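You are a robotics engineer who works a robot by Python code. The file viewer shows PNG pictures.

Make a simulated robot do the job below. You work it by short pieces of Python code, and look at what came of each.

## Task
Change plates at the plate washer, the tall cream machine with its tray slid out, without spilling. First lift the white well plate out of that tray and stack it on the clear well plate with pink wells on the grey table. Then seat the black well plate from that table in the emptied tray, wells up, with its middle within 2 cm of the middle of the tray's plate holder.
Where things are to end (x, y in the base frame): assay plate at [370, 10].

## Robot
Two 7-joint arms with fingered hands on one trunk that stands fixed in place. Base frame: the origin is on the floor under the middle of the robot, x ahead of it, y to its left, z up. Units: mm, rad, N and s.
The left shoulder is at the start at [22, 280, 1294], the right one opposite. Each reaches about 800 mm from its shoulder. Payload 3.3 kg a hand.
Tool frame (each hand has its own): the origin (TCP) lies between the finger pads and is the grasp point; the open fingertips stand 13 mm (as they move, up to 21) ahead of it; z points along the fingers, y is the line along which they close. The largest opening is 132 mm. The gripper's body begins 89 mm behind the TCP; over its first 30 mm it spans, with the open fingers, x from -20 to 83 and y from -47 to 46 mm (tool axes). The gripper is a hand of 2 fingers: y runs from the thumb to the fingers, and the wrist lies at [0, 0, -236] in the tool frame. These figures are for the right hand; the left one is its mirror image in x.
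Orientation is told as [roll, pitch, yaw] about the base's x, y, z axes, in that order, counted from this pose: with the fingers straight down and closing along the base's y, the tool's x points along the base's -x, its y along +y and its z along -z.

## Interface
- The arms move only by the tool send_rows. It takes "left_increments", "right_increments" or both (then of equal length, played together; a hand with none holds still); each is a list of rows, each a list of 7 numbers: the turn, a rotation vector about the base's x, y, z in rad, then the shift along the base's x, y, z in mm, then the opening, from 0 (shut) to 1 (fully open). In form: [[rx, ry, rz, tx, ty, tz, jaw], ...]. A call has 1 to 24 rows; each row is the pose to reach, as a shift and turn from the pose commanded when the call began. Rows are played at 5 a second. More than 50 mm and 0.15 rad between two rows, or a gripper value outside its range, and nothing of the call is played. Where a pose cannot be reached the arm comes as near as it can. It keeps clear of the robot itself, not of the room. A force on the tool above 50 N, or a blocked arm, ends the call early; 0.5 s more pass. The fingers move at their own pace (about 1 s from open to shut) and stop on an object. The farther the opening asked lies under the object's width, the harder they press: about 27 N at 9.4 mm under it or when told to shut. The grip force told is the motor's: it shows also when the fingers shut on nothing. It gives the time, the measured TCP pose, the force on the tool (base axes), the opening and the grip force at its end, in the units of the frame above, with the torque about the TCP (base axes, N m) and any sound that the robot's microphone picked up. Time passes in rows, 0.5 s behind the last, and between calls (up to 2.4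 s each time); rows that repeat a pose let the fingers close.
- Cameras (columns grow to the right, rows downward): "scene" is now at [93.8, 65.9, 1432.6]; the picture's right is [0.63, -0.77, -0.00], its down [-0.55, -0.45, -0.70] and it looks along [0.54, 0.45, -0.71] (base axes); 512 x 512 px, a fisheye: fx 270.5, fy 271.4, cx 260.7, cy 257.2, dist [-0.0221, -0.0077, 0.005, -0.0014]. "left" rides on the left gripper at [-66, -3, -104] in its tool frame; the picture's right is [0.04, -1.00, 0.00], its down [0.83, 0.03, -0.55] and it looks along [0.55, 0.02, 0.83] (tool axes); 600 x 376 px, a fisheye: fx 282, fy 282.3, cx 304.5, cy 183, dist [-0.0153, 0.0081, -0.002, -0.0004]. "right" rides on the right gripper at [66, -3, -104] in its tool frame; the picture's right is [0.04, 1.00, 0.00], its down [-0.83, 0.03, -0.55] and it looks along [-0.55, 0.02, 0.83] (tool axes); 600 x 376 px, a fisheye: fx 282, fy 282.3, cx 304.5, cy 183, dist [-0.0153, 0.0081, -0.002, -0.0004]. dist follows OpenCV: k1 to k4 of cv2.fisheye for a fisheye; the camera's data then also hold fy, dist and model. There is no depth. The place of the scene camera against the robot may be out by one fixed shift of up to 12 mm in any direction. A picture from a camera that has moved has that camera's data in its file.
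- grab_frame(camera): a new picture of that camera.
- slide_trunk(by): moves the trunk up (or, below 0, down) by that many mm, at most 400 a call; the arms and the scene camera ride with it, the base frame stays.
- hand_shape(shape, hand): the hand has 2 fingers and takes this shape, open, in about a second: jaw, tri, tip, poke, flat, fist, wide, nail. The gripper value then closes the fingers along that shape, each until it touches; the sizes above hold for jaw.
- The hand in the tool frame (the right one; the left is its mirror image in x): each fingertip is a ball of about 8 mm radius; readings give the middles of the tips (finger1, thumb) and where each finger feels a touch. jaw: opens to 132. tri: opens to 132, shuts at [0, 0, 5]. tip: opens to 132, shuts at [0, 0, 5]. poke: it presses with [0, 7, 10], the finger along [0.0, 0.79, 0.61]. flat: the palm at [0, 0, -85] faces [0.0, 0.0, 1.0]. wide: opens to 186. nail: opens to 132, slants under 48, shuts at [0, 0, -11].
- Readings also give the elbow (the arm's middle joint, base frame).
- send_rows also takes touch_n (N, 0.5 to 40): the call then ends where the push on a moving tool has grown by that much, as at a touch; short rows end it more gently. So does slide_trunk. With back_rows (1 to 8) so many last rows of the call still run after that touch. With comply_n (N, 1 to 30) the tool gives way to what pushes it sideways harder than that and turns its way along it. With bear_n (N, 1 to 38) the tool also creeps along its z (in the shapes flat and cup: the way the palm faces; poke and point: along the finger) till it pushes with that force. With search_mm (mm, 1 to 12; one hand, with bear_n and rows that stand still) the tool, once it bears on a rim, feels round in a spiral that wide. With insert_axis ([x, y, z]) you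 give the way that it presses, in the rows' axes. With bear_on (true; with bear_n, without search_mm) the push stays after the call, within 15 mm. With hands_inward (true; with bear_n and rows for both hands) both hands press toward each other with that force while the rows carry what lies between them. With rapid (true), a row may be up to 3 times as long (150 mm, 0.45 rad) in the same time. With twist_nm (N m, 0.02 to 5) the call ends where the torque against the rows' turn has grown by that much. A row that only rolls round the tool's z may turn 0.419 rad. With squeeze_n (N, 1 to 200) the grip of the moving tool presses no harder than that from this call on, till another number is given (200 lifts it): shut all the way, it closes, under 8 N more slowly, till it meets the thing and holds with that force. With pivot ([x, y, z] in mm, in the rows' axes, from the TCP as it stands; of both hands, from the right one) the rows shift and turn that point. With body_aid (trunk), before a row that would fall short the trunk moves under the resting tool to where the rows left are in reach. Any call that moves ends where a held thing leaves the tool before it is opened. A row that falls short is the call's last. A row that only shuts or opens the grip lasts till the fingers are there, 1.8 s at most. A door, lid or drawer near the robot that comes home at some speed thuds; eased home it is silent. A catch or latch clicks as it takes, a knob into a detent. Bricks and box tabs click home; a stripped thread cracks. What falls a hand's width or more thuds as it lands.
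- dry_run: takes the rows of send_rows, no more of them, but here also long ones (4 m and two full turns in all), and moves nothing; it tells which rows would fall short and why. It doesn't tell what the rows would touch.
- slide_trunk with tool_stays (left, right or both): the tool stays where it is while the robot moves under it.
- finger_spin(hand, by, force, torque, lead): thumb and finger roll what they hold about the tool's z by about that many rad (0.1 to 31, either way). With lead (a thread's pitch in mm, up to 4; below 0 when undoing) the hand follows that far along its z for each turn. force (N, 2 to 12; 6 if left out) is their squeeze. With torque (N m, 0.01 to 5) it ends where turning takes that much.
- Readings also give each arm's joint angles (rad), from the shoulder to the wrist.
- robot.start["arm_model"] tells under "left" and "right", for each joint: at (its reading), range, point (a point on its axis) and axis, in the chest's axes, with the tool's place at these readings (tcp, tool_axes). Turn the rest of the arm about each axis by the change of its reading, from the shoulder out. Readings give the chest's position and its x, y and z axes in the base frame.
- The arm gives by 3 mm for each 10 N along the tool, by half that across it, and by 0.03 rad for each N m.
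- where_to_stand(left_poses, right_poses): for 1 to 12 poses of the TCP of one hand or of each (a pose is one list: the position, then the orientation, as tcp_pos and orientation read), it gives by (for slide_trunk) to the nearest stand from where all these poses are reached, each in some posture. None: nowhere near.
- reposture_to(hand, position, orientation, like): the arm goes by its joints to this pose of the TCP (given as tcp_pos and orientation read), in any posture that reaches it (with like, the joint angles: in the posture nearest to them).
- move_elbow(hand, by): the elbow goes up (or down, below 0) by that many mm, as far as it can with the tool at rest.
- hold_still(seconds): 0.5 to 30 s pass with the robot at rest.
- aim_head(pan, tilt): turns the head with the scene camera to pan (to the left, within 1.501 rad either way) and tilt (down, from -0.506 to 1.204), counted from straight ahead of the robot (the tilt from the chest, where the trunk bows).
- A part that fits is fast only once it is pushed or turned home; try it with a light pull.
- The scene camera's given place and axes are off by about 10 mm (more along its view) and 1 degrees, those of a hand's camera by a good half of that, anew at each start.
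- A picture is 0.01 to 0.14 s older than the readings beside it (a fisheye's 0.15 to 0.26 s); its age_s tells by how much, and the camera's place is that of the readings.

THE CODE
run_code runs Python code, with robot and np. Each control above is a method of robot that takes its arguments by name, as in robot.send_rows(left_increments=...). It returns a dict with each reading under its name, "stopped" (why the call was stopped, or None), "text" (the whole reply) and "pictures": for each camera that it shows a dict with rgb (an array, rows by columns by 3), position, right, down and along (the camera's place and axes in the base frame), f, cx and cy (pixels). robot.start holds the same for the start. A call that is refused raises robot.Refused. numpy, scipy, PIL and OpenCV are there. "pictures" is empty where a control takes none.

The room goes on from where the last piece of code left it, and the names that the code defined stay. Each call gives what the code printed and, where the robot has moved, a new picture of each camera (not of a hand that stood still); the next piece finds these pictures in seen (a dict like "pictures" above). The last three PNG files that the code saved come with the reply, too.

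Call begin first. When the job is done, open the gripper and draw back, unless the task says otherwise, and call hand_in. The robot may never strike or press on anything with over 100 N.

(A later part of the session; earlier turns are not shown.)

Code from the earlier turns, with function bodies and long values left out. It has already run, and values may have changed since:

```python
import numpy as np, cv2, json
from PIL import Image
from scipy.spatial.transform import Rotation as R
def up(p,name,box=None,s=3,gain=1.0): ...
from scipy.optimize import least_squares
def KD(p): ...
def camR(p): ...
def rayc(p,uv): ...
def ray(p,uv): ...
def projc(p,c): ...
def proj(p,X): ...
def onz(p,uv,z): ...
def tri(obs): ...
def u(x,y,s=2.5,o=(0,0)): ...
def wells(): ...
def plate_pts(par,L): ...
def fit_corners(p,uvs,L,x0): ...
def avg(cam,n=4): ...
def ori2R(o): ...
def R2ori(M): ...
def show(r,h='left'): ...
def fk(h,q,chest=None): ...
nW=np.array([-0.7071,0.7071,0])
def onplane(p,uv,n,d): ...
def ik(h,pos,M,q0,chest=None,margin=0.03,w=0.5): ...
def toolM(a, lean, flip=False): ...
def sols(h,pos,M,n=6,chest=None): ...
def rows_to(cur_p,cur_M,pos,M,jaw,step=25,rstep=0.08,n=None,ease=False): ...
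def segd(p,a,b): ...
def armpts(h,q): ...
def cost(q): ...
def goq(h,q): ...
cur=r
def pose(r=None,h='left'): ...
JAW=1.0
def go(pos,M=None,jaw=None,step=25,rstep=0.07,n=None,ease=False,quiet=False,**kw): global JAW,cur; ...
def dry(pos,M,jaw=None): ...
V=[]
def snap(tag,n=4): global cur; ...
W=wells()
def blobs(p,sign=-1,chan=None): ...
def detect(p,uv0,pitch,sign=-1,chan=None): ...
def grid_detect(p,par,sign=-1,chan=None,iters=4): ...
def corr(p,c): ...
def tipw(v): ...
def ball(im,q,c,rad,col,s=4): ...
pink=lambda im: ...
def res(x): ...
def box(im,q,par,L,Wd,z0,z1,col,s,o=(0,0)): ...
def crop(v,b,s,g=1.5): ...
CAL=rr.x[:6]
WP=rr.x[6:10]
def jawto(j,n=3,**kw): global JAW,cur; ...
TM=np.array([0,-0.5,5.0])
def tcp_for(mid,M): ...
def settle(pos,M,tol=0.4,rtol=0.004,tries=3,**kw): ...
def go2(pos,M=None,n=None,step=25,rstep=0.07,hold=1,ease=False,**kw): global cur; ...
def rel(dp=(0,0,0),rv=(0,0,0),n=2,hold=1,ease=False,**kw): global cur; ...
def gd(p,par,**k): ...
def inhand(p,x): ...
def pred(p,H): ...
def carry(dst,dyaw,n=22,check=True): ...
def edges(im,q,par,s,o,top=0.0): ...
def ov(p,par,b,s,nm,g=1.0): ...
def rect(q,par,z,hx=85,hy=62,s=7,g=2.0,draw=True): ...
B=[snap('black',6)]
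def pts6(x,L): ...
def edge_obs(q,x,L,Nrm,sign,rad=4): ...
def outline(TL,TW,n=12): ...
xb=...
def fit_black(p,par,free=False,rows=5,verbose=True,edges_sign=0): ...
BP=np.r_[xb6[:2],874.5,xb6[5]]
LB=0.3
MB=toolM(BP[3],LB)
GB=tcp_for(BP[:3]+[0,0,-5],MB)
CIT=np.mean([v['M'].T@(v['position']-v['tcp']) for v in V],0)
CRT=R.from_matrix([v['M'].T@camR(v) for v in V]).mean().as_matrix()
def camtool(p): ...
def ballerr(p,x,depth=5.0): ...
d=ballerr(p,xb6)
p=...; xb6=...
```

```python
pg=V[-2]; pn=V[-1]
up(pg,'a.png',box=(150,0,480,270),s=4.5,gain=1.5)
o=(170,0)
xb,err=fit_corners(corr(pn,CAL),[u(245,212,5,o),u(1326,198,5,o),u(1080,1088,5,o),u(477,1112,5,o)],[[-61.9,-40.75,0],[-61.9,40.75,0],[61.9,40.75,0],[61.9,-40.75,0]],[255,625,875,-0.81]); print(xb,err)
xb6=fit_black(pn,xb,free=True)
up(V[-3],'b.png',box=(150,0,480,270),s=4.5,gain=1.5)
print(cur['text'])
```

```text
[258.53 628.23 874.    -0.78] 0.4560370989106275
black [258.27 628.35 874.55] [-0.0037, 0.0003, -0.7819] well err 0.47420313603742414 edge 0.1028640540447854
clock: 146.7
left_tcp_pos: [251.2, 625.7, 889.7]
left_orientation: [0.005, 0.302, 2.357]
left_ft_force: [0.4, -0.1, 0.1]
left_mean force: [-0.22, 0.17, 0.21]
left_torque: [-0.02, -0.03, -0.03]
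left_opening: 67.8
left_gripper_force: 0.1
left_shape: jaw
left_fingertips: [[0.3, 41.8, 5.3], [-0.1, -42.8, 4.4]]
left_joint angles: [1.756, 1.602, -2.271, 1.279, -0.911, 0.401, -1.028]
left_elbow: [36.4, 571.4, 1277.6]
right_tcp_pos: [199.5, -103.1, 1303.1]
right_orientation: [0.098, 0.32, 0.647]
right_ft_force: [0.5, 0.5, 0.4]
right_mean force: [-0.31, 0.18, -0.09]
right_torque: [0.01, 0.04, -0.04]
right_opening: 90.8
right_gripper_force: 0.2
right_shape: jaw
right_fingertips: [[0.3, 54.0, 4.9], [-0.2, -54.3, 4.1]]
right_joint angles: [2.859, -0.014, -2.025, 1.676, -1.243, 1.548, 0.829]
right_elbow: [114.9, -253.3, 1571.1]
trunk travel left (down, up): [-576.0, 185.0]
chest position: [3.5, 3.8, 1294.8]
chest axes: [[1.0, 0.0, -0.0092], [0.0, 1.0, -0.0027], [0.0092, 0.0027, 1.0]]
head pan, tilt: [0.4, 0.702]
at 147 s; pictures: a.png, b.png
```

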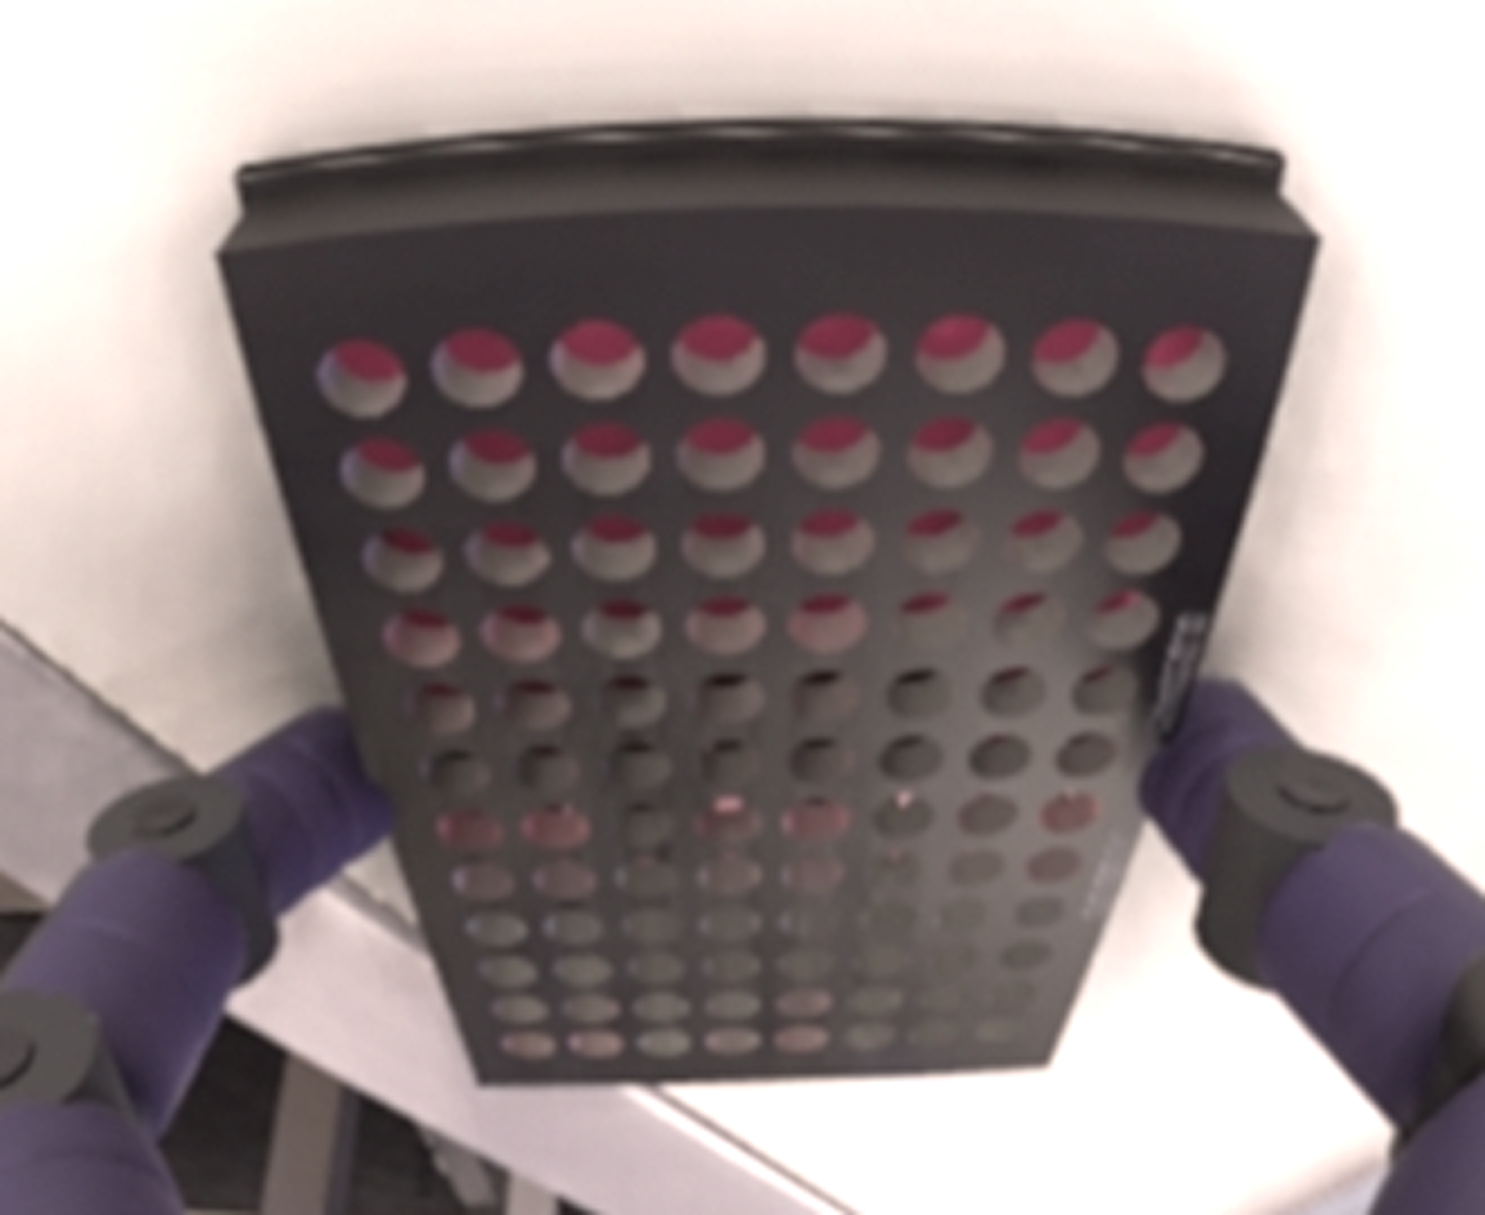

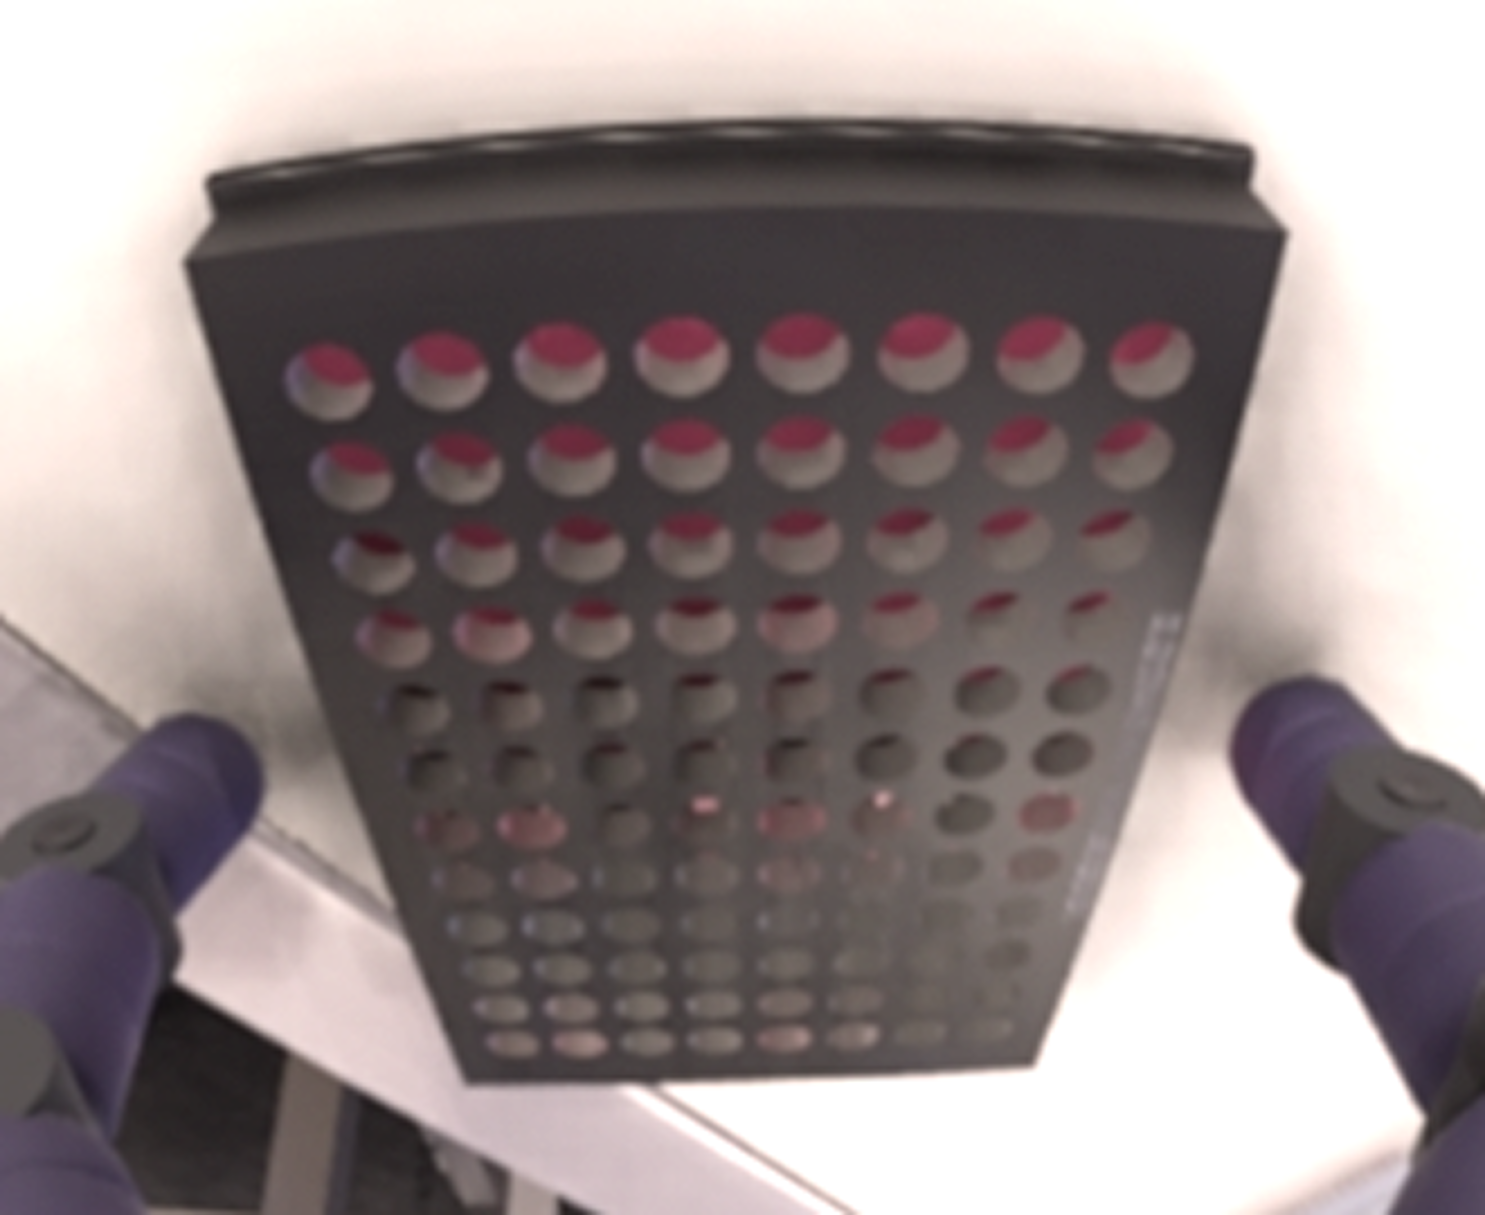

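```python
TC=[[-61.9,-40.75,0],[-61.9,40.75,0],[61.9,40.75,0],[61.9,-40.75,0]]
o=(150,0)
xg,err=fit_corners(corr(pg,CAL),[u(218,256,4.5,o),u(1319,238,4.5,o),u(1048,1064,4.5,o),u(478,1085,4.5,o)],TC,[255,625,875,-0.81]); print(xg,err)
xg6=fit_black(pg,xg,free=True)
def inplate(p,x,pts):
    t,M=camtool(p); return (t+np.array(pts)@M.T-x[:3])@R.from_euler('xyz',x[3:]).as_matrix()
print('black tips',inplate(pg,xg6,[[0.2,43.0,4.4],[-0.3,-48.1,5.0]]),'\ntouch',inplate(pg,xg6,[[-0.3,37.3,4.6],[0,-42,4.4]]))
for tag,tp,tc in [('grip',[[0.2,45.3,5.3],[-0.8,-46.3,5.7]],[[-2.6,44.2,8.7],[-0.2,-41.0,5.1]]),('lift',[[0.3,45.5,5.3],[0.1,-46.7,4.5]],[[0,39.9,4.4],[-0.3,-40.7,4.6]])]:
    v=[v for v in V if v['tag']==tag][0]; xw=gd(v,WP+[0,0,8*(tag=='lift'),0]); print('white',tag,inplate(v,xw,tp),'\ntouch',inplate(v,xw,tc))
v=[v for v in V if v['tag']=='lift'][0]
a=np.hstack([crop(v,(160,130,260,220),7,1.6),crop(v,(370,130,470,220),7,1.6)]); b=np.hstack([crop(pg,(160,130,260,220),7,1.6),crop(pg,(370,130,470,220),7,1.6)])
Image.fromarray(np.vstack([a,b])).save('a.png')
```

```text
[255.74 626.7  875.61  -0.79] 0.5549829825168331
black [255.81 626.82 876.04] [-0.0107, 0.001, -0.7932] well err 0.8328545347280283 edge 0.15356117241962525
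black tips [[  0.04 -46.23  -4.34]
 [ -0.89  44.86  -4.49]] 
touch [[ -0.41 -40.54  -4.65]
 [ -0.74  38.76  -3.87]]
plate [ 372.26    5.35 1070.47] [-0.0013, 0.0002, -0.7858] err 0.09 0.6
white grip [[  0.91 -46.07  -6.35]
 [  0.31  45.54  -6.72]] 
touch [[  0.08 -44.94 -10.67]
 [  0.55  40.23  -5.94]]
plate [ 373.89    6.91 1078.81] [-0.0012, 0.0026, -0.7891] err 0.09 0.34
white lift [[  1.14 -46.65  -6.42]
 [  0.41  45.54  -5.06]] 
touch [[  0.43 -41.05  -5.73]
 [  0.12  39.55  -5.39]]
at 147 s; pictures: a.png
```

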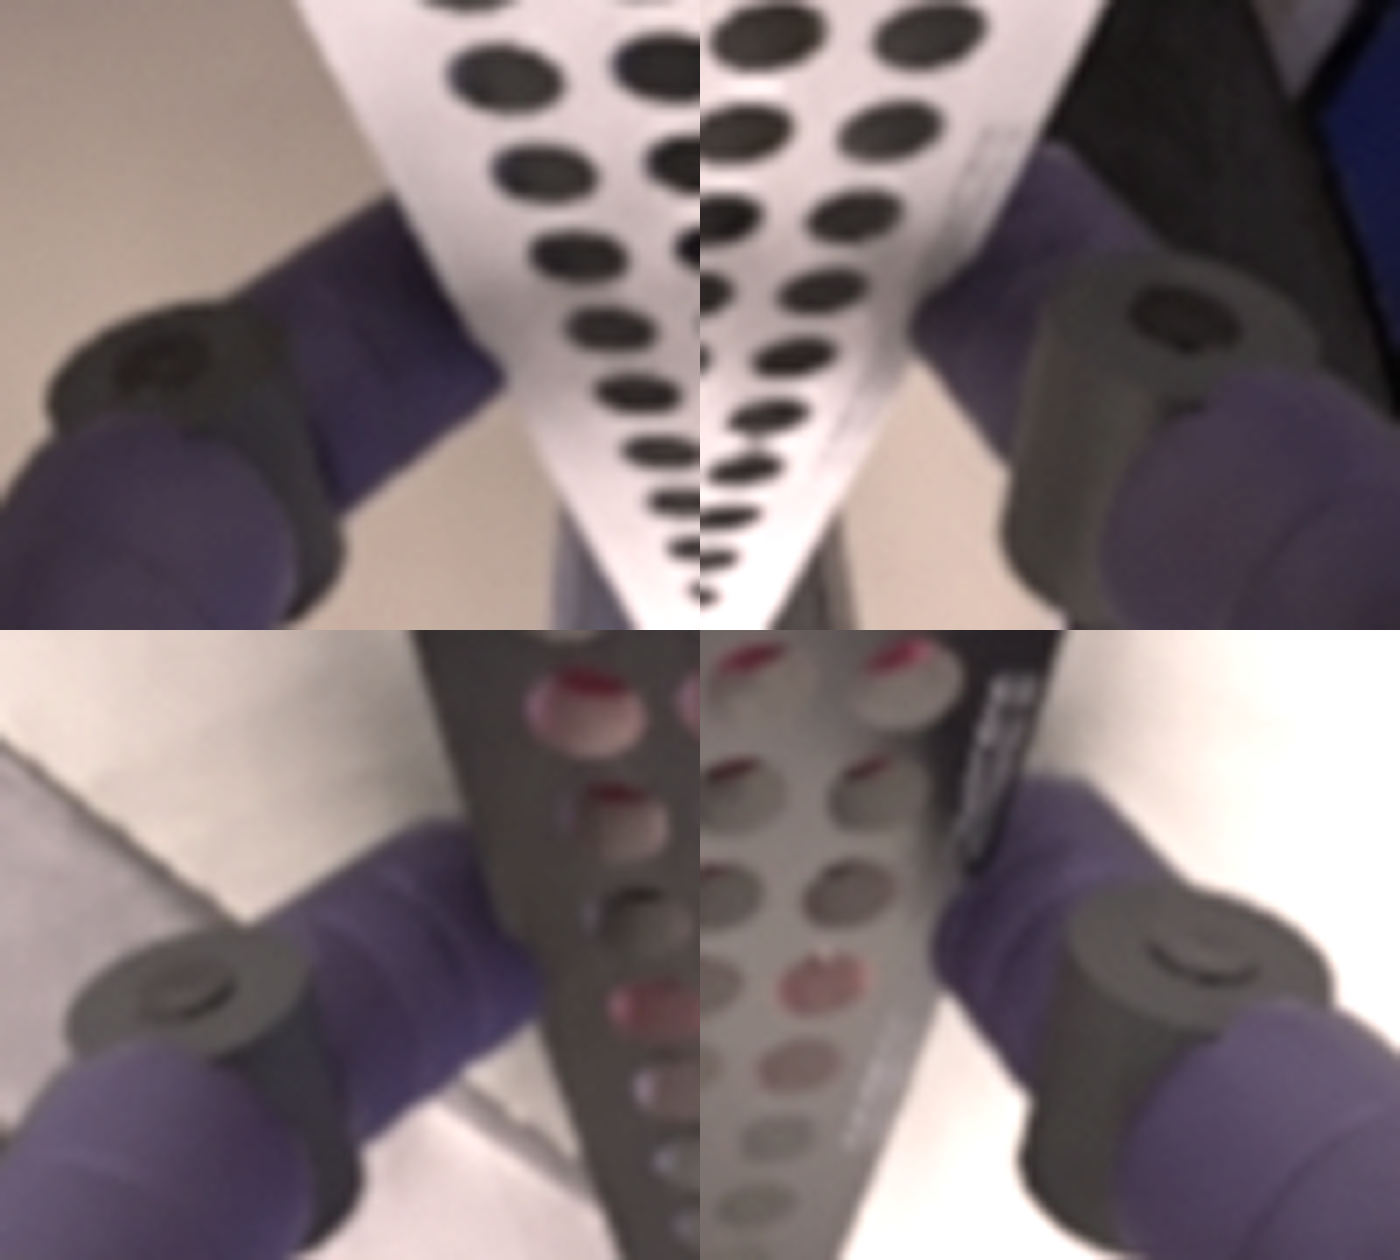

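```python
def fit_black(p,par,free=True,verbose=True,rad0=7):
    q=corr(p,CAL); x=np.r_[par[:3],0,0,par[3]] if len(par)==4 else np.array(par,float)
    Wn=W[:24]; L,N=outline(123.9,81.5,n=24)
    keep=~((np.abs(N[:,1])>0)&(L[:,0]>-14)&(L[:,0]<22)); L=L[keep];N=N[keep]
    t=np.linspace(-0.9,0.9,16); L=np.vstack([L,np.stack([np.full(16,-63.88),t*42.7,np.full(16,-14.35)],1)]); N=np.vstack([N,np.tile([-1.,0,0],(16,1))])
    for it in range(6):
        uv=proj(q,pts6(x,Wn)); A=np.stack([proj(q,pts6(x,Wn+[9,0,0]))-uv,proj(q,pts6(x,Wn+[0,9,0]))-uv],2)
        det=detect(q,uv,A,1,lambda im: im[...,0])
        ob,n2,st=edge_obs(q,x,L,N,0,rad=rad0 if it<2 else 2); w=np.clip(st/8,0,1)
        def f(y):
            return np.r_[(proj(q,pts6(y,Wn))-det).ravel()*0.3,((ob-proj(q,pts6(y,L)))*n2).sum(1)*w,y[3:5]*(10 if free else 3000)]
        r=least_squares(f,x,loss='soft_l1',f_scale=0.2); x=r.x
    if verbose: print('black',x[:3],np.round(x[3:],4).tolist(),'well err %.2f edge %.2f'%(np.median(np.abs(r.fun[:len(Wn)*2]))/0.3,np.median(np.abs(r.fun[len(Wn)*2:-2]))))
    return x
fit_black(pg,xg); xb6=fit_black(pn,xb); BP=np.r_[xb6[:3],xb6[5]]
rel((0,0,8),n=3)
jawto(0.85,n=2)
LB=0.45; MB=toolM(BP[3],LB); GB=tcp_for(BP[:3]+[0,0,-6],MB)
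go2(GB+[0,0,22],MB,step=5,rstep=0.03); show(cur)
jawto(0.76,n=2); print(cur['left_opening'],cur['left_fingertips'])
p=snap('black',4); xb6=fit_black(p,BP); d=ballerr(p,xb6,6); print(d,np.round(R2ori(camtool(p)[1]),3).tolist(),np.round(R2ori(MB),3).tolist())
rel(d+[0,0,5],n=6,touch_n=3); show(cur)
p=snap('black',4); xb6=fit_black(p,BP); d=ballerr(p,xb6,6); print(d,np.round(R2ori(camtool(p)[1]),3).tolist())
```

```text
black [255.6  626.82 875.96] [-0.0043, 0.0004, -0.793] well err 0.52 edge 0.09
black [258.24 628.33 874.46] [-0.0003, -0.0002, -0.7811] well err 0.36 edge 0.10
t 155.5 stop None left [255.3 629.1 894.9] [0.0, 0.454, 2.362] F [0.3, 0.3, 0.2] T [0.02, 0.0, 0.01] open 108.9 grip 0.1 
   q [1.71, 1.611, -2.314, 1.182, -0.766, 0.616, -1.051] elbow [33.5, 573.9, 1277.9] chest [3.6, 3.9, 1294.8]
99.3 [[0.3, 57.7, 5.4], [0.2, -58.3, 4.7]]
black [258.24 628.43 875.66] [-0.003, 0.004, -0.781] well err 1.07 edge 0.10
[  0.46   0.82 -20.65] [-0.002, 0.45, 2.362] [0.0, 0.45, 2.36]
t 159.2 stop None left [256.2 629.6 878.5] [-0.001, 0.452, 2.362] F [0.6, 0.4, 0.6] T [-0.02, -0.02, 0.01] open 99.3 grip 0.0 
   q [1.642, 1.569, -2.382, 1.161, -0.602, 0.66, -0.965] elbow [41.5, 569.7, 1275.7] chest [3.5, 3.9, 1294.8]
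black [257.52 627.55 875.44] [-0.0052, 0.0042, -0.7837] well err 2.73 edge 0.10
[-0.18 -0.34 -4.52] [-0.002, 0.45, 2.36]
at 160 s; pictures: scene, left
```

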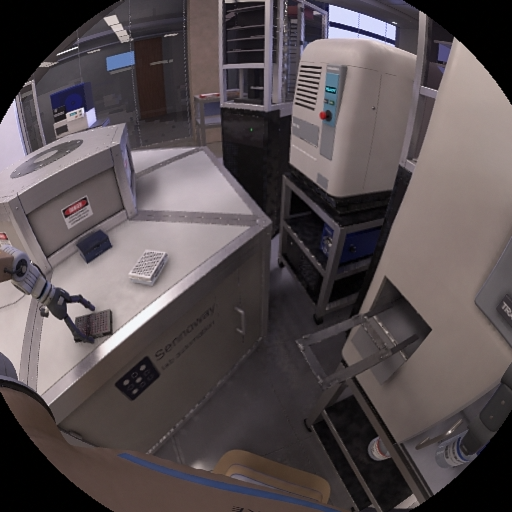

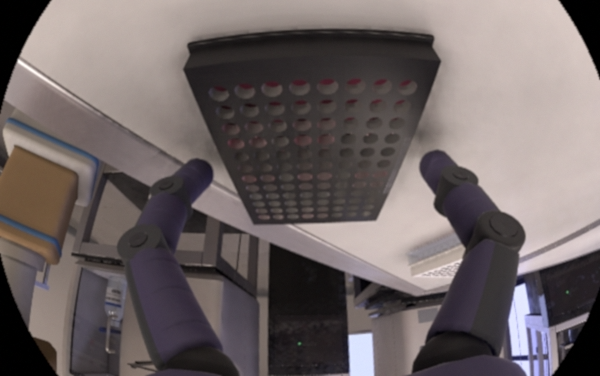

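```python
def tipinfo(): print('   tips',cur['left_fingertips'],'touch',cur.get('left_touch'),'meanF',cur.get('left_mean force'))
rel((0,0,-8),n=14,touch_n=1.5,hold=0); show(cur); tipinfo()
p=snap('black',4); tipinfo(); xb6=fit_black(p,BP,free=False); print(inplate(p,xb6,cur['left_fingertips']))
```

```text
>> stopped in row 9 (left hand): the force on the tool changed by as much as was asked; the commanded pose now lies on the row's line, as far along as the tool got ["stopped in row 9 (left hand): the force on the tool changed by as much as was asked; the commanded pose now lies on the row's line, as far along as the tool got"]
t 161.9 stop stopped in row 9 (left hand): the force on the tool changed by as much as was asked; the commanded pose now lies on the row's line, as far along as the tool got left [255.6 630.2 874.1] [0.0, 0.454, 2.362] F [0.3, 0.5, 0.7] T [-0.04, 0.01, 0.01] open 99.3 grip 0.0 
   q [1.621, 1.559, -2.393, 1.159, -0.562, 0.668, -0.942] elbow [44.0, 572.9, 1274.5] chest [3.5, 3.8, 1294.8]
   tips [[0.3, 57.7, 5.4], [0.2, -58.3, 4.7]] touch [[-5.5, 62.0, 13.8], None] meanF None
   tips [[0.3, 57.7, 5.4], [0.2, -58.3, 4.7]] touch [[-4.9, 61.9, 14.1], None] meanF [-0.14, 0.46, 0.77]
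black [258.99 627.7  875.46] [-0.0, 0.0001, -0.782] well err 4.01 edge 0.10
[[  0.33 -58.11  -5.42]
 [ -0.19  57.89  -4.95]]
at 162 s; pictures: scene, left
```

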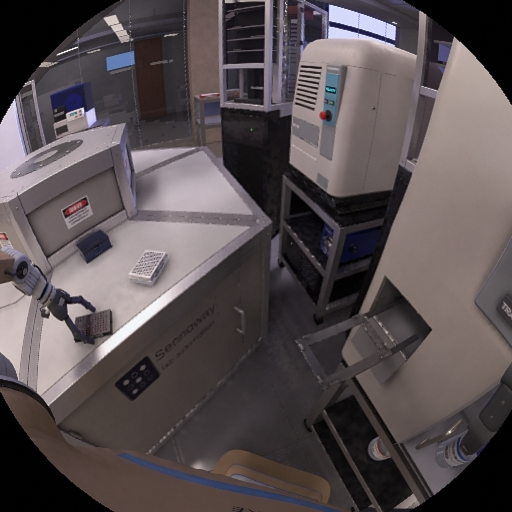

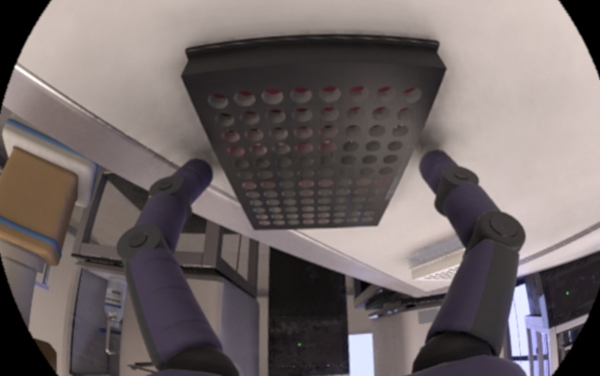

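```python
rel((0,0,22),n=5)
LB=0.08; BP=np.array([258.4,628.1,875.3,-0.782]); MB=toolM(BP[3],LB); GB=tcp_for(BP[:3]+[0,0,-6],MB)
dry(GB,MB)
print(robot.where_to_stand(left_poses=[list(GB)+R2ori(MB).tolist(),[372,7,1070]+R2ori(MB).tolist(),[372,7,1110]+R2ori(MB).tolist()])['text'])
for pos,q0 in [([372,7,1070],[2.1,-0.07,-1.83,1.57,-1.16,0.4,0.9]),([372,7,1110],[2.1,-0.07,-1.83,1.57,-1.16,0.4,0.9]),([380,200,1100],[2.2,0.7,-1.9,1.9,-1.25,0.3,0.5]),([360,420,1000],[2.,1.3,-2,1.6,-1.3,0.3,-0.3]),([320,540,930],[1.7,1.3,-2,1.4,-1.,0.3,-0.5])]:
    q,e_,er=ik('left',np.array(pos,float),MB,np.array(q0),margin=0.1); pts,_,_=fk('left',q); print(pos,round(e_,1),round(er,3),q,pts[3].round(),'clear',(pts[3:]@nW+370).round())
```

```text
every row is in reach
left fingertips at the last pose, as now bent (base frame): [[217.0, 588.0, 868.0], [300.0, 671.0, 868.0]]
by: -100.0
Traceback (most recent call last):
  File "code49", line 7, in <module>
    q,e_,er=ik('left',np.array(pos,float),MB,np.array(q0),margin=0.1); pts,_,_=fk('left',q); print(pos,round(e_,1),round(er,3),q,pts[3].round(),'clear',(pts[3:]@nW+370).round())
            ~~^^^^^^^^^^^^^^^^^^^^^^^^^^^^^^^^^^^^^^^^^^^^^^^^^^^^^^^
  File "code8", line 12, in ik
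    r=least_squares(f,q0,bounds=(lo,hi),max_nfev=60)
  File "code8", line 10, in f
    pts,Mm,_=fk(h,q,chest)
             ~~^^^^^^^^^^^
  File "code6", line 18, in fk
    c=np.array(chest if chest is not None else st['chest position']); C=np.array(st['chest axes']).T
                                               ~~^^^^^^^^^^^^^^^^^^
IndexError: only integers, slices (`:`), ellipsis (`...`), numpy.newaxis (`None`) and integer or boolean arrays are valid indices
at 164 s; pictures: scene, left
```

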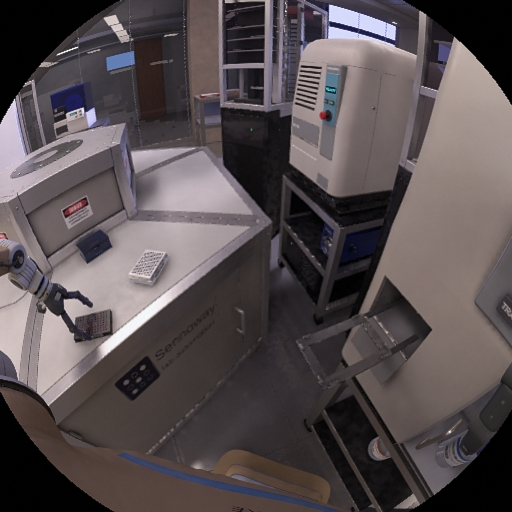

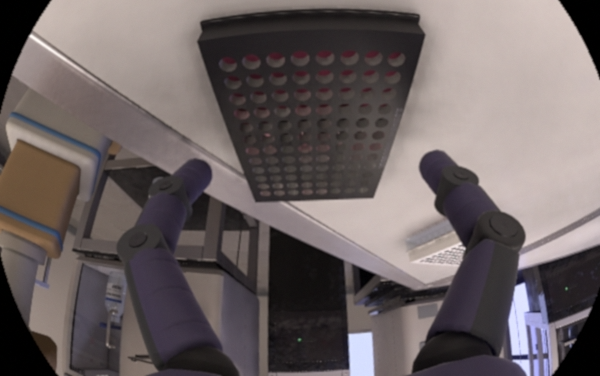

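```python
st=dict(cur)
for pos,q0 in [([372,7,1070],[2.1,-0.07,-1.83,1.57,-1.16,0.4,0.9]),([372,7,1110],[2.1,-0.07,-1.83,1.57,-1.16,0.4,0.9]),([380,200,1100],[2.2,0.7,-1.9,1.9,-1.25,0.3,0.5]),([360,420,1000],[2.,1.3,-2,1.6,-1.3,0.3,-0.3]),([320,540,930],[1.7,1.3,-2,1.4,-1.,0.3,-0.5])]:
    q,e_,er=ik('left',np.array(pos,float),MB,np.array(q0),margin=0.1); pts,_,_=fk('left',q); print(pos,round(e_,1),round(er,3),q,pts[3].round(),'clear',(pts[3:]@nW+370).round())
def drypath(wps,M,n=4):
    p0,Mc=pose(); rv=R.from_matrix(M@Mc.T).as_rotvec(); rows=[]; a=p0
    for w in wps:
        w=np.array(w,float)
        for t in np.arange(1,n+1)/n: rows.append(list(rv)+list(a+(w-a)*t-p0)+[JAW])
        a=w
    print(robot.dry_run(left_increments=rows)['text'])
drypath([[258,628,900],[330,520,940],[380,300,1060],[370,110,1095],[372,7,1095],[372,7,1070]],MB)
```

```text
[372, 7, 1070] 0.0 0.0 [ 2.04 -0.14 -1.9   1.48 -1.16  0.43  0.87] [ 279.  215. 1414.] clear [325. 158. 131. 126. 112.]
[372, 7, 1110] 0.0 0.0 [ 2.13 -0.14 -1.86  1.45 -1.21  0.53  0.84] [ 267.  216. 1438.] clear [334. 162. 131. 126. 112.]
[380, 200, 1100] 0.0 0.0 [ 2.12  0.48 -1.9   1.89 -1.29  0.38  0.62] [ 256.  394. 1426.] clear [467. 282. 262. 257. 243.]
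[360, 420, 1000] 0.0 0.0 [ 1.93  1.11 -2.02  1.83 -1.32  0.12 -0.08] [ 167.  532. 1336.] clear [628. 436. 431. 427. 412.]
[320, 540, 930] 0.0 0.0 [ 1.74  1.34 -2.05  1.55 -1.18  0.09 -0.57] [ 111.  560. 1297.] clear [687. 547. 544. 540. 526.]
every row is in reach
left fingertips at the last pose, as now bent (base frame): [[331.0, -33.0, 1064.0], [414.0, 50.0, 1064.0]]
at 164 s; pictures: scene
```

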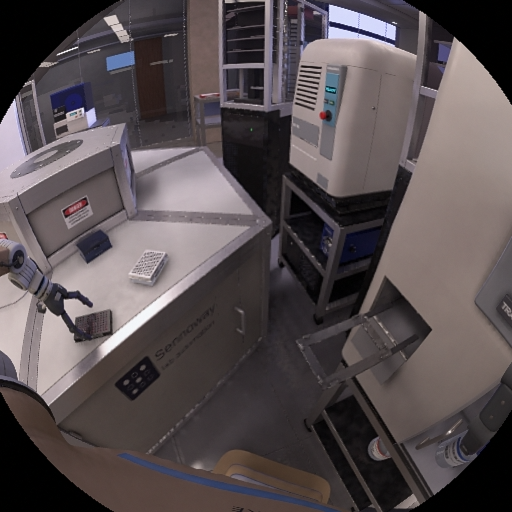

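```python
go2(GB+[0,0,20],MB,step=5,rstep=0.03); show(cur)
jawto(0.71,n=1); print(cur['left_opening']); tipinfo()
p=snap('black',4); xb6=fit_black(p,BP); d=ballerr(p,xb6,6); print(d,np.round(R2ori(camtool(p)[1]),3).tolist(),np.round(R2ori(MB),3).tolist())
rel(d+[0,0,7],n=6,touch_n=3); show(cur)
p=snap('black',4); xb6=fit_black(p,BP); d=ballerr(p,xb6,6); print(d,np.round(R2ori(camtool(p)[1]),3).tolist()); print(inplate(p,xb6,cur['left_fingertips']))
```

```text
t 166.7 stop None left [256.8 630.7 893.9] [0.004, 0.077, 2.363] F [0.6, 0.2, -0.3] T [-0.01, -0.03, 0.03] open 100.8 grip 0.1 
   q [1.733, 1.489, -2.197, 1.326, -1.066, 0.185, -0.908] elbow [69.7, 569.0, 1286.8] chest [4.1, 3.6, 1294.8]
90.5
   tips [[-0.7, 54.3, 4.8], [-0.3, -55.5, 4.8]] touch None meanF [0.15, 0.1, 0.05]
black [256.71 627.34 874.2 ] [0.0014, -0.0012, -0.7804] well err 0.26 edge 0.10
[ -1.52  -1.46 -19.54] [0.003, 0.078, 2.364] [0.0, 0.08, 2.36]
t 170.0 stop None left [256.4 628.4 879.4] [0.005, 0.079, 2.363] F [-0.5, -1.1, 0.0] T [0.02, -0.01, -0.01] open 90.5 grip 0.1 
   q [1.682, 1.471, -2.215, 1.325, -0.997, 0.197, -0.885] elbow [74.3, 567.8, 1281.2] chest [3.8, 3.7, 1294.8]
black [258.28 628.08 875.14] [0.0016, -0.0023, -0.7816] well err 0.18 edge 0.10
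[-0.06  0.61 -5.97] [0.004, 0.079, 2.362]
[[ -0.16 -55.19   0.42]
 [  0.07  54.61  -0.16]]
at 171 s; pictures: scene, left
```

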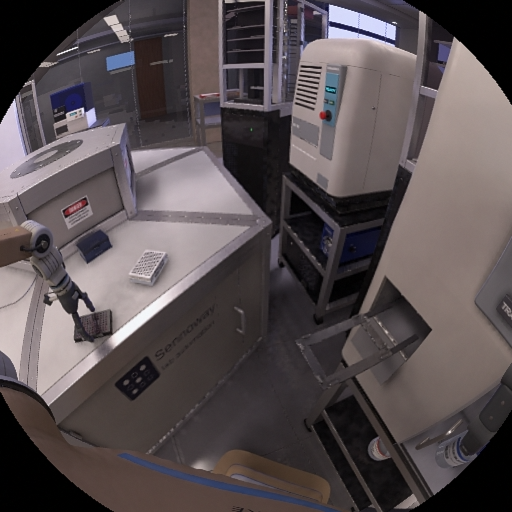

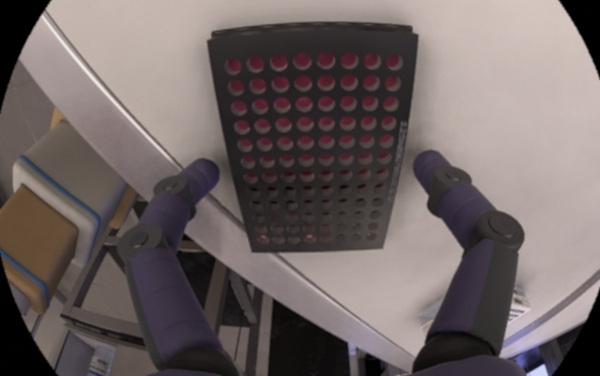

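```python
rel((0,0,-9),(-0.003,0,0),n=16,touch_n=2.0,hold=0); show(cur); tipinfo()
p=snap('black',4); tipinfo(); xb6=fit_black(p,BP,free=False); print(inplate(p,xb6,cur['left_fingertips']))
```

```text
>> stopped in row 15 (left hand): the force on the tool changed by as much as was asked; the commanded pose now lies on the row's line, as far along as the tool got ["stopped in row 15 (left hand): the force on the tool changed by as much as was asked; the commanded pose now lies on the row's line, as far along as the tool got"]
t 174.1 stop stopped in row 15 (left hand): the force on the tool changed by as much as was asked; the commanded pose now lies on the row's line, as far along as the tool got left [257.2 627.9 875.2] [0.006, 0.08, 2.363] F [-0.4, 0.6, 2.1] T [-0.08, 0.09, 0.02] open 94.9 grip 0.1 
   q [1.656, 1.459, -2.222, 1.312, -0.967, 0.209, -0.878] elbow [77.9, 567.6, 1284.7] chest [3.8, 3.5, 1294.8]
   tips [[-0.8, 54.9, 6.5], [-0.3, -55.5, 4.8]] touch [[-5.4, 57.9, 14.3], None] meanF None
   tips [[-0.3, 55.0, 4.9], [-0.3, -55.5, 4.8]] touch [None, [-5.6, -60.5, 12.9]] meanF [-0.28, 0.7, 2.03]
black [257.16 627.74 874.96] [0.0, -0.0, -0.7819] well err 0.15 edge 0.10
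[[  0.5  -55.85  -5.42]
 [  0.34  54.65  -6.03]]
at 175 s; pictures: scene, left
```

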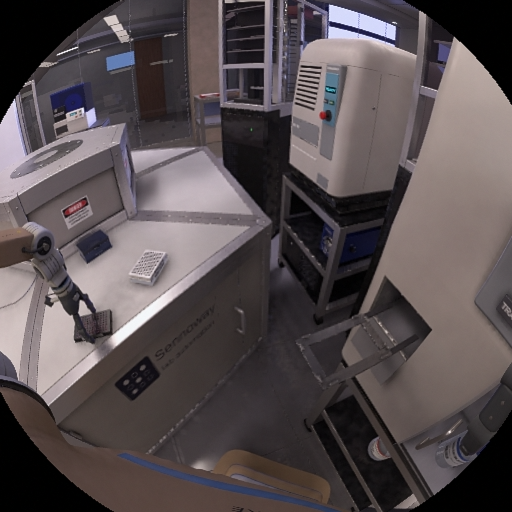

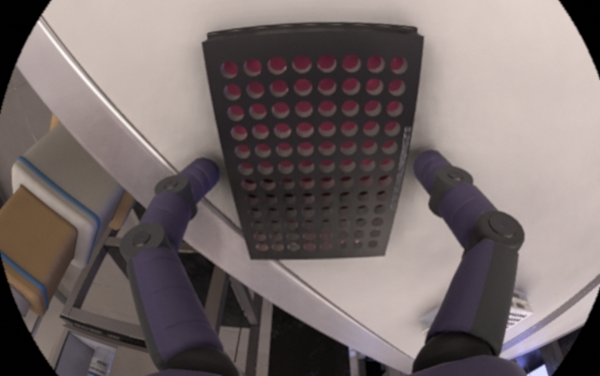

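```python
jawto(0.50,n=6,squeeze_n=12); show(cur); tipinfo()
p=snap('black',4); show(cur); tipinfo(); xb6=fit_black(p,np.r_[xb6[:3],xb6[5]]); print(inplate(p,xb6,cur['left_fingertips']))
rel((0,0,3.5),n=5); show(cur); tipinfo()
p=snap('black',4); tipinfo(); xb6=fit_black(p,xb6+[0,0,2,0,0,0]); print(inplate(p,xb6,cur['left_fingertips']),ballerr(p,xb6,0))
```

```text
t 178.8 stop None left [256.9 627.7 875.2] [0.006, 0.077, 2.363] F [-1.7, 0.0, 2.3] T [-0.09, 0.1, 0.01] open 75.6 grip 12.0 
   q [1.656, 1.457, -2.222, 1.311, -0.969, 0.211, -0.878] elbow [78.7, 568.4, 1281.8] chest [3.6, 3.3, 1294.8]
   tips [[-0.1, 44.8, 5.3], [0.1, -46.5, 5.0]] touch [[-1.3, 41.4, 6.4], [0.7, -40.5, 5.7]] meanF [0.12, -0.06, 2.56]
t 179.3 stop None left [256.9 627.7 875.2] [0.006, 0.077, 2.363] F [-0.9, -0.4, 1.8] T [-0.06, 0.09, 0.0] open 75.5 grip 11.4 
   q [1.656, 1.457, -2.222, 1.311, -0.969, 0.211, -0.878] elbow [78.7, 568.4, 1281.8] chest [3.5, 3.3, 1294.8]
   tips [[-0.1, 44.8, 5.3], [0.1, -46.5, 5.0]] touch [[-0.8, 41.6, 7.3], [0.5, -41.2, 5.0]] meanF [-0.73, -0.58, 1.97]
black [257.39 628.18 875.26] [-0.0013, -0.0025, -0.7821] well err 0.20 edge 0.10
[[  0.72 -46.38  -5.7 ]
 [  0.73  44.92  -6.1 ]]
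t 180.7 stop None left [257.6 628.1 876.6] [0.004, 0.08, 2.364] F [-0.3, 0.0, -0.8] T [-0.01, -0.03, 0.01] open 75.2 grip 12.4 
   q [1.667, 1.468, -2.215, 1.321, -0.983, 0.201, -0.881] elbow [73.8, 568.9, 1282.5] chest [3.8, 3.8, 1294.8]
   tips [[-0.1, 44.8, 5.3], [0.1, -46.5, 5.0]] touch [[-0.4, 40.0, 4.8], [0.4, -41.2, 5.0]] meanF None
   tips [[-0.1, 44.8, 5.3], [0.1, -46.5, 5.0]] touch [[0.3, 40.4, 5.4], [-0.2, -39.8, 5.3]] meanF [0.19, 0.09, -0.92]
black [257.57 629.01 877.09] [0.0026, -0.0048, -0.7809] well err 0.15 edge 0.10
[[  0.72 -46.52  -5.68]
 [  0.72  44.78  -5.94]] [0.32 1.37 5.66]
at 181 s; pictures: scene, left
```

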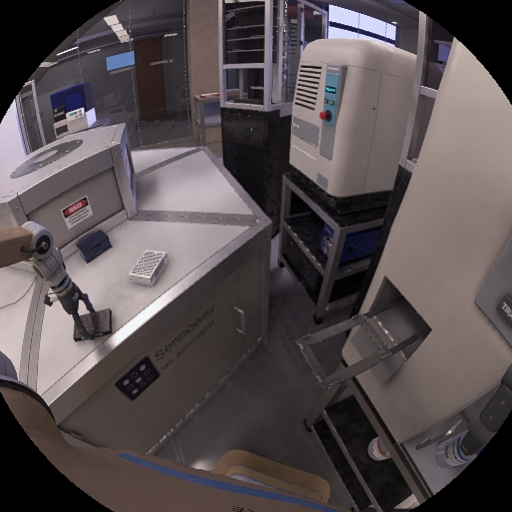

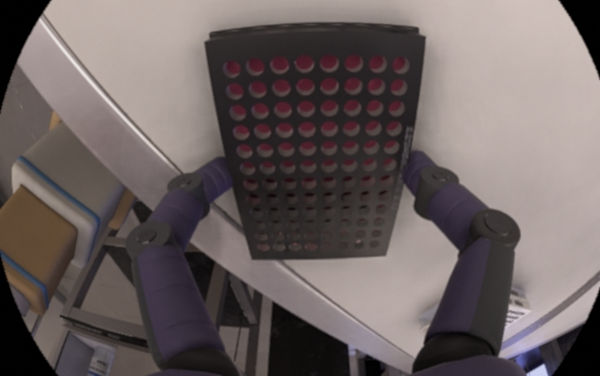

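```python
def relpose(p,x):
    t,M=camtool(p); return M.T@(x[:3]-t), M.T@R.from_euler('xyz',x[3:]).as_matrix()
def predict6(p,Hb):
    t,M=camtool(p); return np.r_[t+M@Hb[0],R.from_matrix(M@Hb[1]).as_euler('xyz')]
HB=relpose(p,xb6); HB0=HB
def chk(n=4):
    global HB,xb6,p
    p=snap('black',n); xb6=fit_black(p,predict6(p,HB),rad0=3); HB=relpose(p,xb6)
    print('   in hand',HB[0],'rot change',np.round(R.from_matrix(HB[1]@HB0[1].T).as_rotvec(),4).tolist(),'open',cur['left_opening'],'grip',cur['left_gripper_force'],'F',cur.get('left_mean force'))
print(HB[0])
robot.hold_still(seconds=6); chk()
rel((0,0,3),n=4); chk()
robot.hold_still(seconds=8); chk(); tipinfo()
```

```text
[-0.29 -1.68 -0.71]
black [257.25 628.51 876.88] [0.003, -0.0048, -0.781] well err 0.13 edge 0.09
   in hand [-0.3  -1.68 -0.7 ] rot change [0.0004, 0.0001, 0.0001] open 75.2 grip 12.2 F [0.09, -0.31, -0.64]
black [258.04 628.73 880.17] [0.0028, -0.0061, -0.7804] well err 0.13 edge 0.09
   in hand [-0.29 -1.67 -0.7 ] rot change [0.0007, 0.0002, 0.0002] open 75.2 grip 12.7 F [-0.07, -0.24, -0.76]
black [258.13 628.72 880.18] [0.0023, -0.0061, -0.7803] well err 0.15 edge 0.10
   in hand [-0.29 -1.68 -0.71] rot change [0.0002, 0.0002, -0.0] open 75.2 grip 12.1 F [0.14, 0.17, -0.83]
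   tips [[-0.1, 44.8, 5.3], [0.1, -46.5, 5.0]] touch [[0.0, 39.2, 4.9], [0.2, -40.5, 4.7]] meanF [0.14, 0.17, -0.83]
at 198 s; pictures: scene
```

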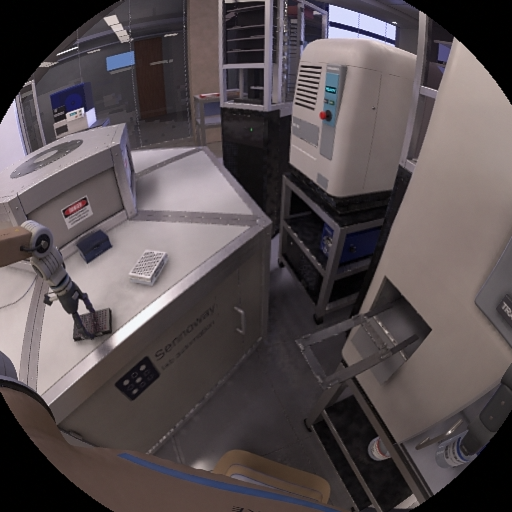

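```python
rel((0,0,4),n=3); chk()
rel((60,0,0),n=8,ease=True); show(cur); chk()
rel((30,-20,10),n=6,ease=True); show(cur); chk(); tipinfo()
```

```text
black [256.88 629.8  882.66] [0.003, -0.0021, -0.7824] well err 0.17 edge 0.10
   in hand [-0.28 -1.66 -0.69] rot change [0.0006, 0.0001, 0.0002] open 75.2 grip 11.6 F [-0.09, -0.25, -0.33]
t 201.4 stop None left [317.  626.  882.9] [0.006, 0.08, 2.364] F [-0.5, 0.8, -0.7] T [-0.01, -0.01, -0.02] open 75.2 grip 12.0 
   q [1.6, 1.25, -2.189, 1.082, -0.981, 0.333, -0.857] elbow [137.9, 546.2, 1281.0] chest [5.5, 3.3, 1294.8]
black [319.11 628.89 884.26] [0.0018, -0.0068, -0.7823] well err 0.19 edge 0.10
   in hand [-0.29 -1.68 -0.69] rot change [0.0004, 0.0008, 0.0003] open 75.2 grip 12.4 F [0.26, 0.09, -0.39]
t 203.4 stop None left [347.1 606.3 894.1] [0.006, 0.08, 2.364] F [0.1, -0.6, -0.5] T [0.04, -0.03, -0.01] open 75.2 grip 12.2 
   q [1.616, 1.175, -2.162, 1.07, -1.021, 0.328, -0.805] elbow [153.9, 540.8, 1280.3] chest [5.6, 3.2, 1294.8]
black [348.06 608.23 894.17] [0.0014, -0.0062, -0.7819] well err 0.22 edge 0.10
   in hand [-0.27 -1.7  -0.66] rot change [0.0003, 0.0011, -0.0] open 75.2 grip 12.6 F [0.12, -0.13, -0.73]
   tips [[-0.1, 44.8, 5.3], [0.1, -46.5, 5.0]] touch [[0.8, 40.0, 4.9], [-0.3, -41.5, 5.0]] meanF [0.12, -0.13, -0.73]
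at 204 s; pictures: scene, left
```

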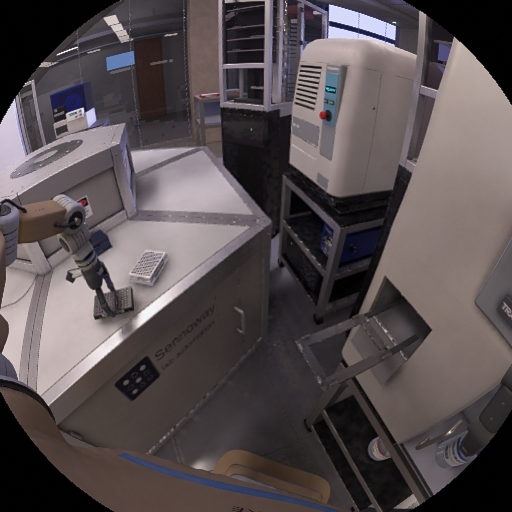

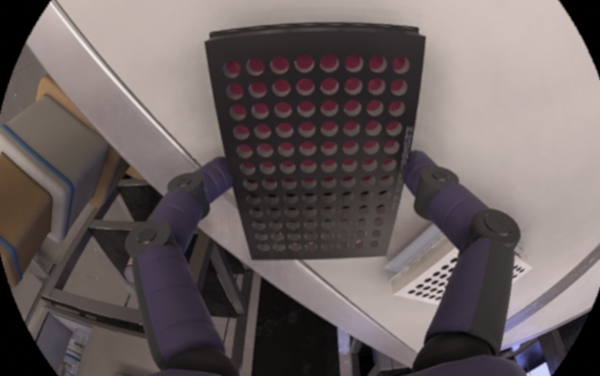

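```python
ok=carry([360,480,985],0,n=18); chk()
if ok and np.linalg.norm(HB[0]-HB0[0])<0.5:
    ok=carry([378,240,1098],0,n=24); chk()
```

```text
t 208.1 stop None left [360.1 481.9 985.6] [0.004, 0.08, 2.364] F [-0.1, -0.3, -0.9] T [0.01, -0.02, 0.0] open 75.2 grip 12.4 
   q [1.894, 1.21, -2.018, 1.669, -1.337, 0.122, -0.33] elbow [144.8, 543.8, 1324.8] chest [5.6, 2.9, 1294.9]
black [360.92 481.02 985.96] [0.0097, -0.0103, -0.7781] well err 0.50 edge 0.12
   in hand [-0.23 -1.53 -0.93] rot change [0.0072, 0.005, -0.0026] open 75.2 grip 11.6 F [0.03, 0.4, -0.6]
Traceback (most recent call last):
  File "code56", line 4, in <module>
    ok=carry([378,240,1098],0,n=24); chk()
  File "code30", line 8, in carry
    rel(dp,(0,0,dyaw),n=n,ease=True); show(cur); return not cur['stopped']
    ~~~^^^^^^^^^^^^^^^^^^^^^^^^^^^^^
  File "code26", line 7, in rel
    cur=robot.send_rows(left_increments=rows,**kw)
Refused: the rows must be a list of 1 to 24 entries
at 209 s; pictures: scene, left
```

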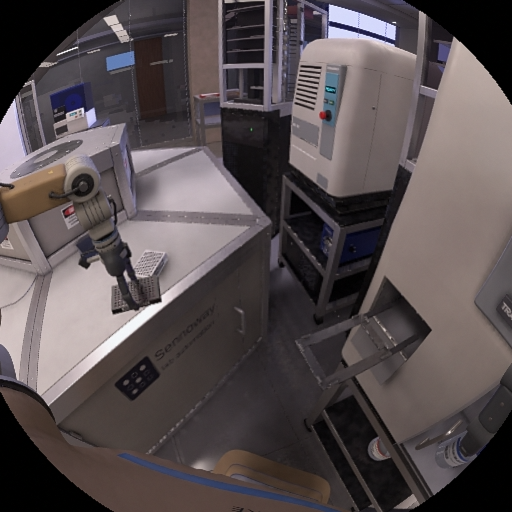

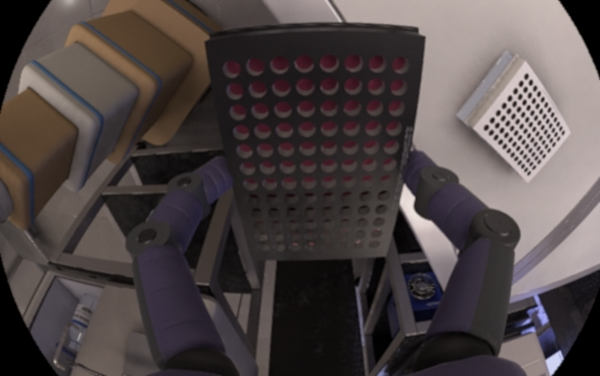

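```python
HB=HB0
ok=carry([378,240,1098],0,n=23); chk(); HB=HB0
if ok:
    MT=toolM(WP[3],0)
    tg=WP[:3]+[0,0,25]
    t,M=camtool(p); xp=predict6(p,HB0)
    ok=carry(np.array(cur['left_tcp_pos'])+tg-xp[:3],WP[3]-xp[5],n=23); chk()
    xp=predict6(p,HB0); print('pred',xp[:3]-WP[:3],xp[3:5],xp[5]-WP[3])
    up(p,'a.png',s=2.5,gain=2)
```

```text
t 213.6 stop None left [ 376.8  238.5 1098.1] [0.004, 0.08, 2.364] F [-0.3, -0.6, -0.4] T [0.02, 0.02, -0.01] open 75.2 grip 12.1 
   q [2.183, 0.599, -1.988, 1.962, -1.255, 0.393, 0.564] elbow [236.0, 423.1, 1434.1] chest [6.6, 0.6, 1294.9]
black [ 379.93  239.24 1098.66] [0.0092, -0.01, -0.7806] well err 0.27 edge 0.19
   in hand [ 0.07 -1.63 -0.74] rot change [0.008, 0.0051, -0.0013] open 75.2 grip 11.7 F [-0.26, 0.07, -1.06]
t 220.1 stop None left [ 371.3    6.3 1094.4] [0.002, 0.074, 2.354] F [-0.6, -0.1, -0.8] T [-0.01, 0.02, 0.02] open 75.2 grip 12.0 
   q [2.096, -0.126, -1.857, 1.487, -1.201, 0.483, 0.866] elbow [274.7, 215.5, 1431.3] chest [5.9, -0.3, 1294.4]
black [ 372.73    7.52 1095.47] [0.008, -0.002, -0.7881] well err 0.38 edge 0.11
   in hand [ 0.28 -1.6  -0.6 ] rot change [0.0051, 0.0019, 0.0003] open 75.2 grip 12.0 F [0.27, 0.07, -0.54]
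pred [-0.3   1.65 25.11] [ 0. -0.] -0.0016406103249169135
at 221 s; pictures: scene, left, a.png
```

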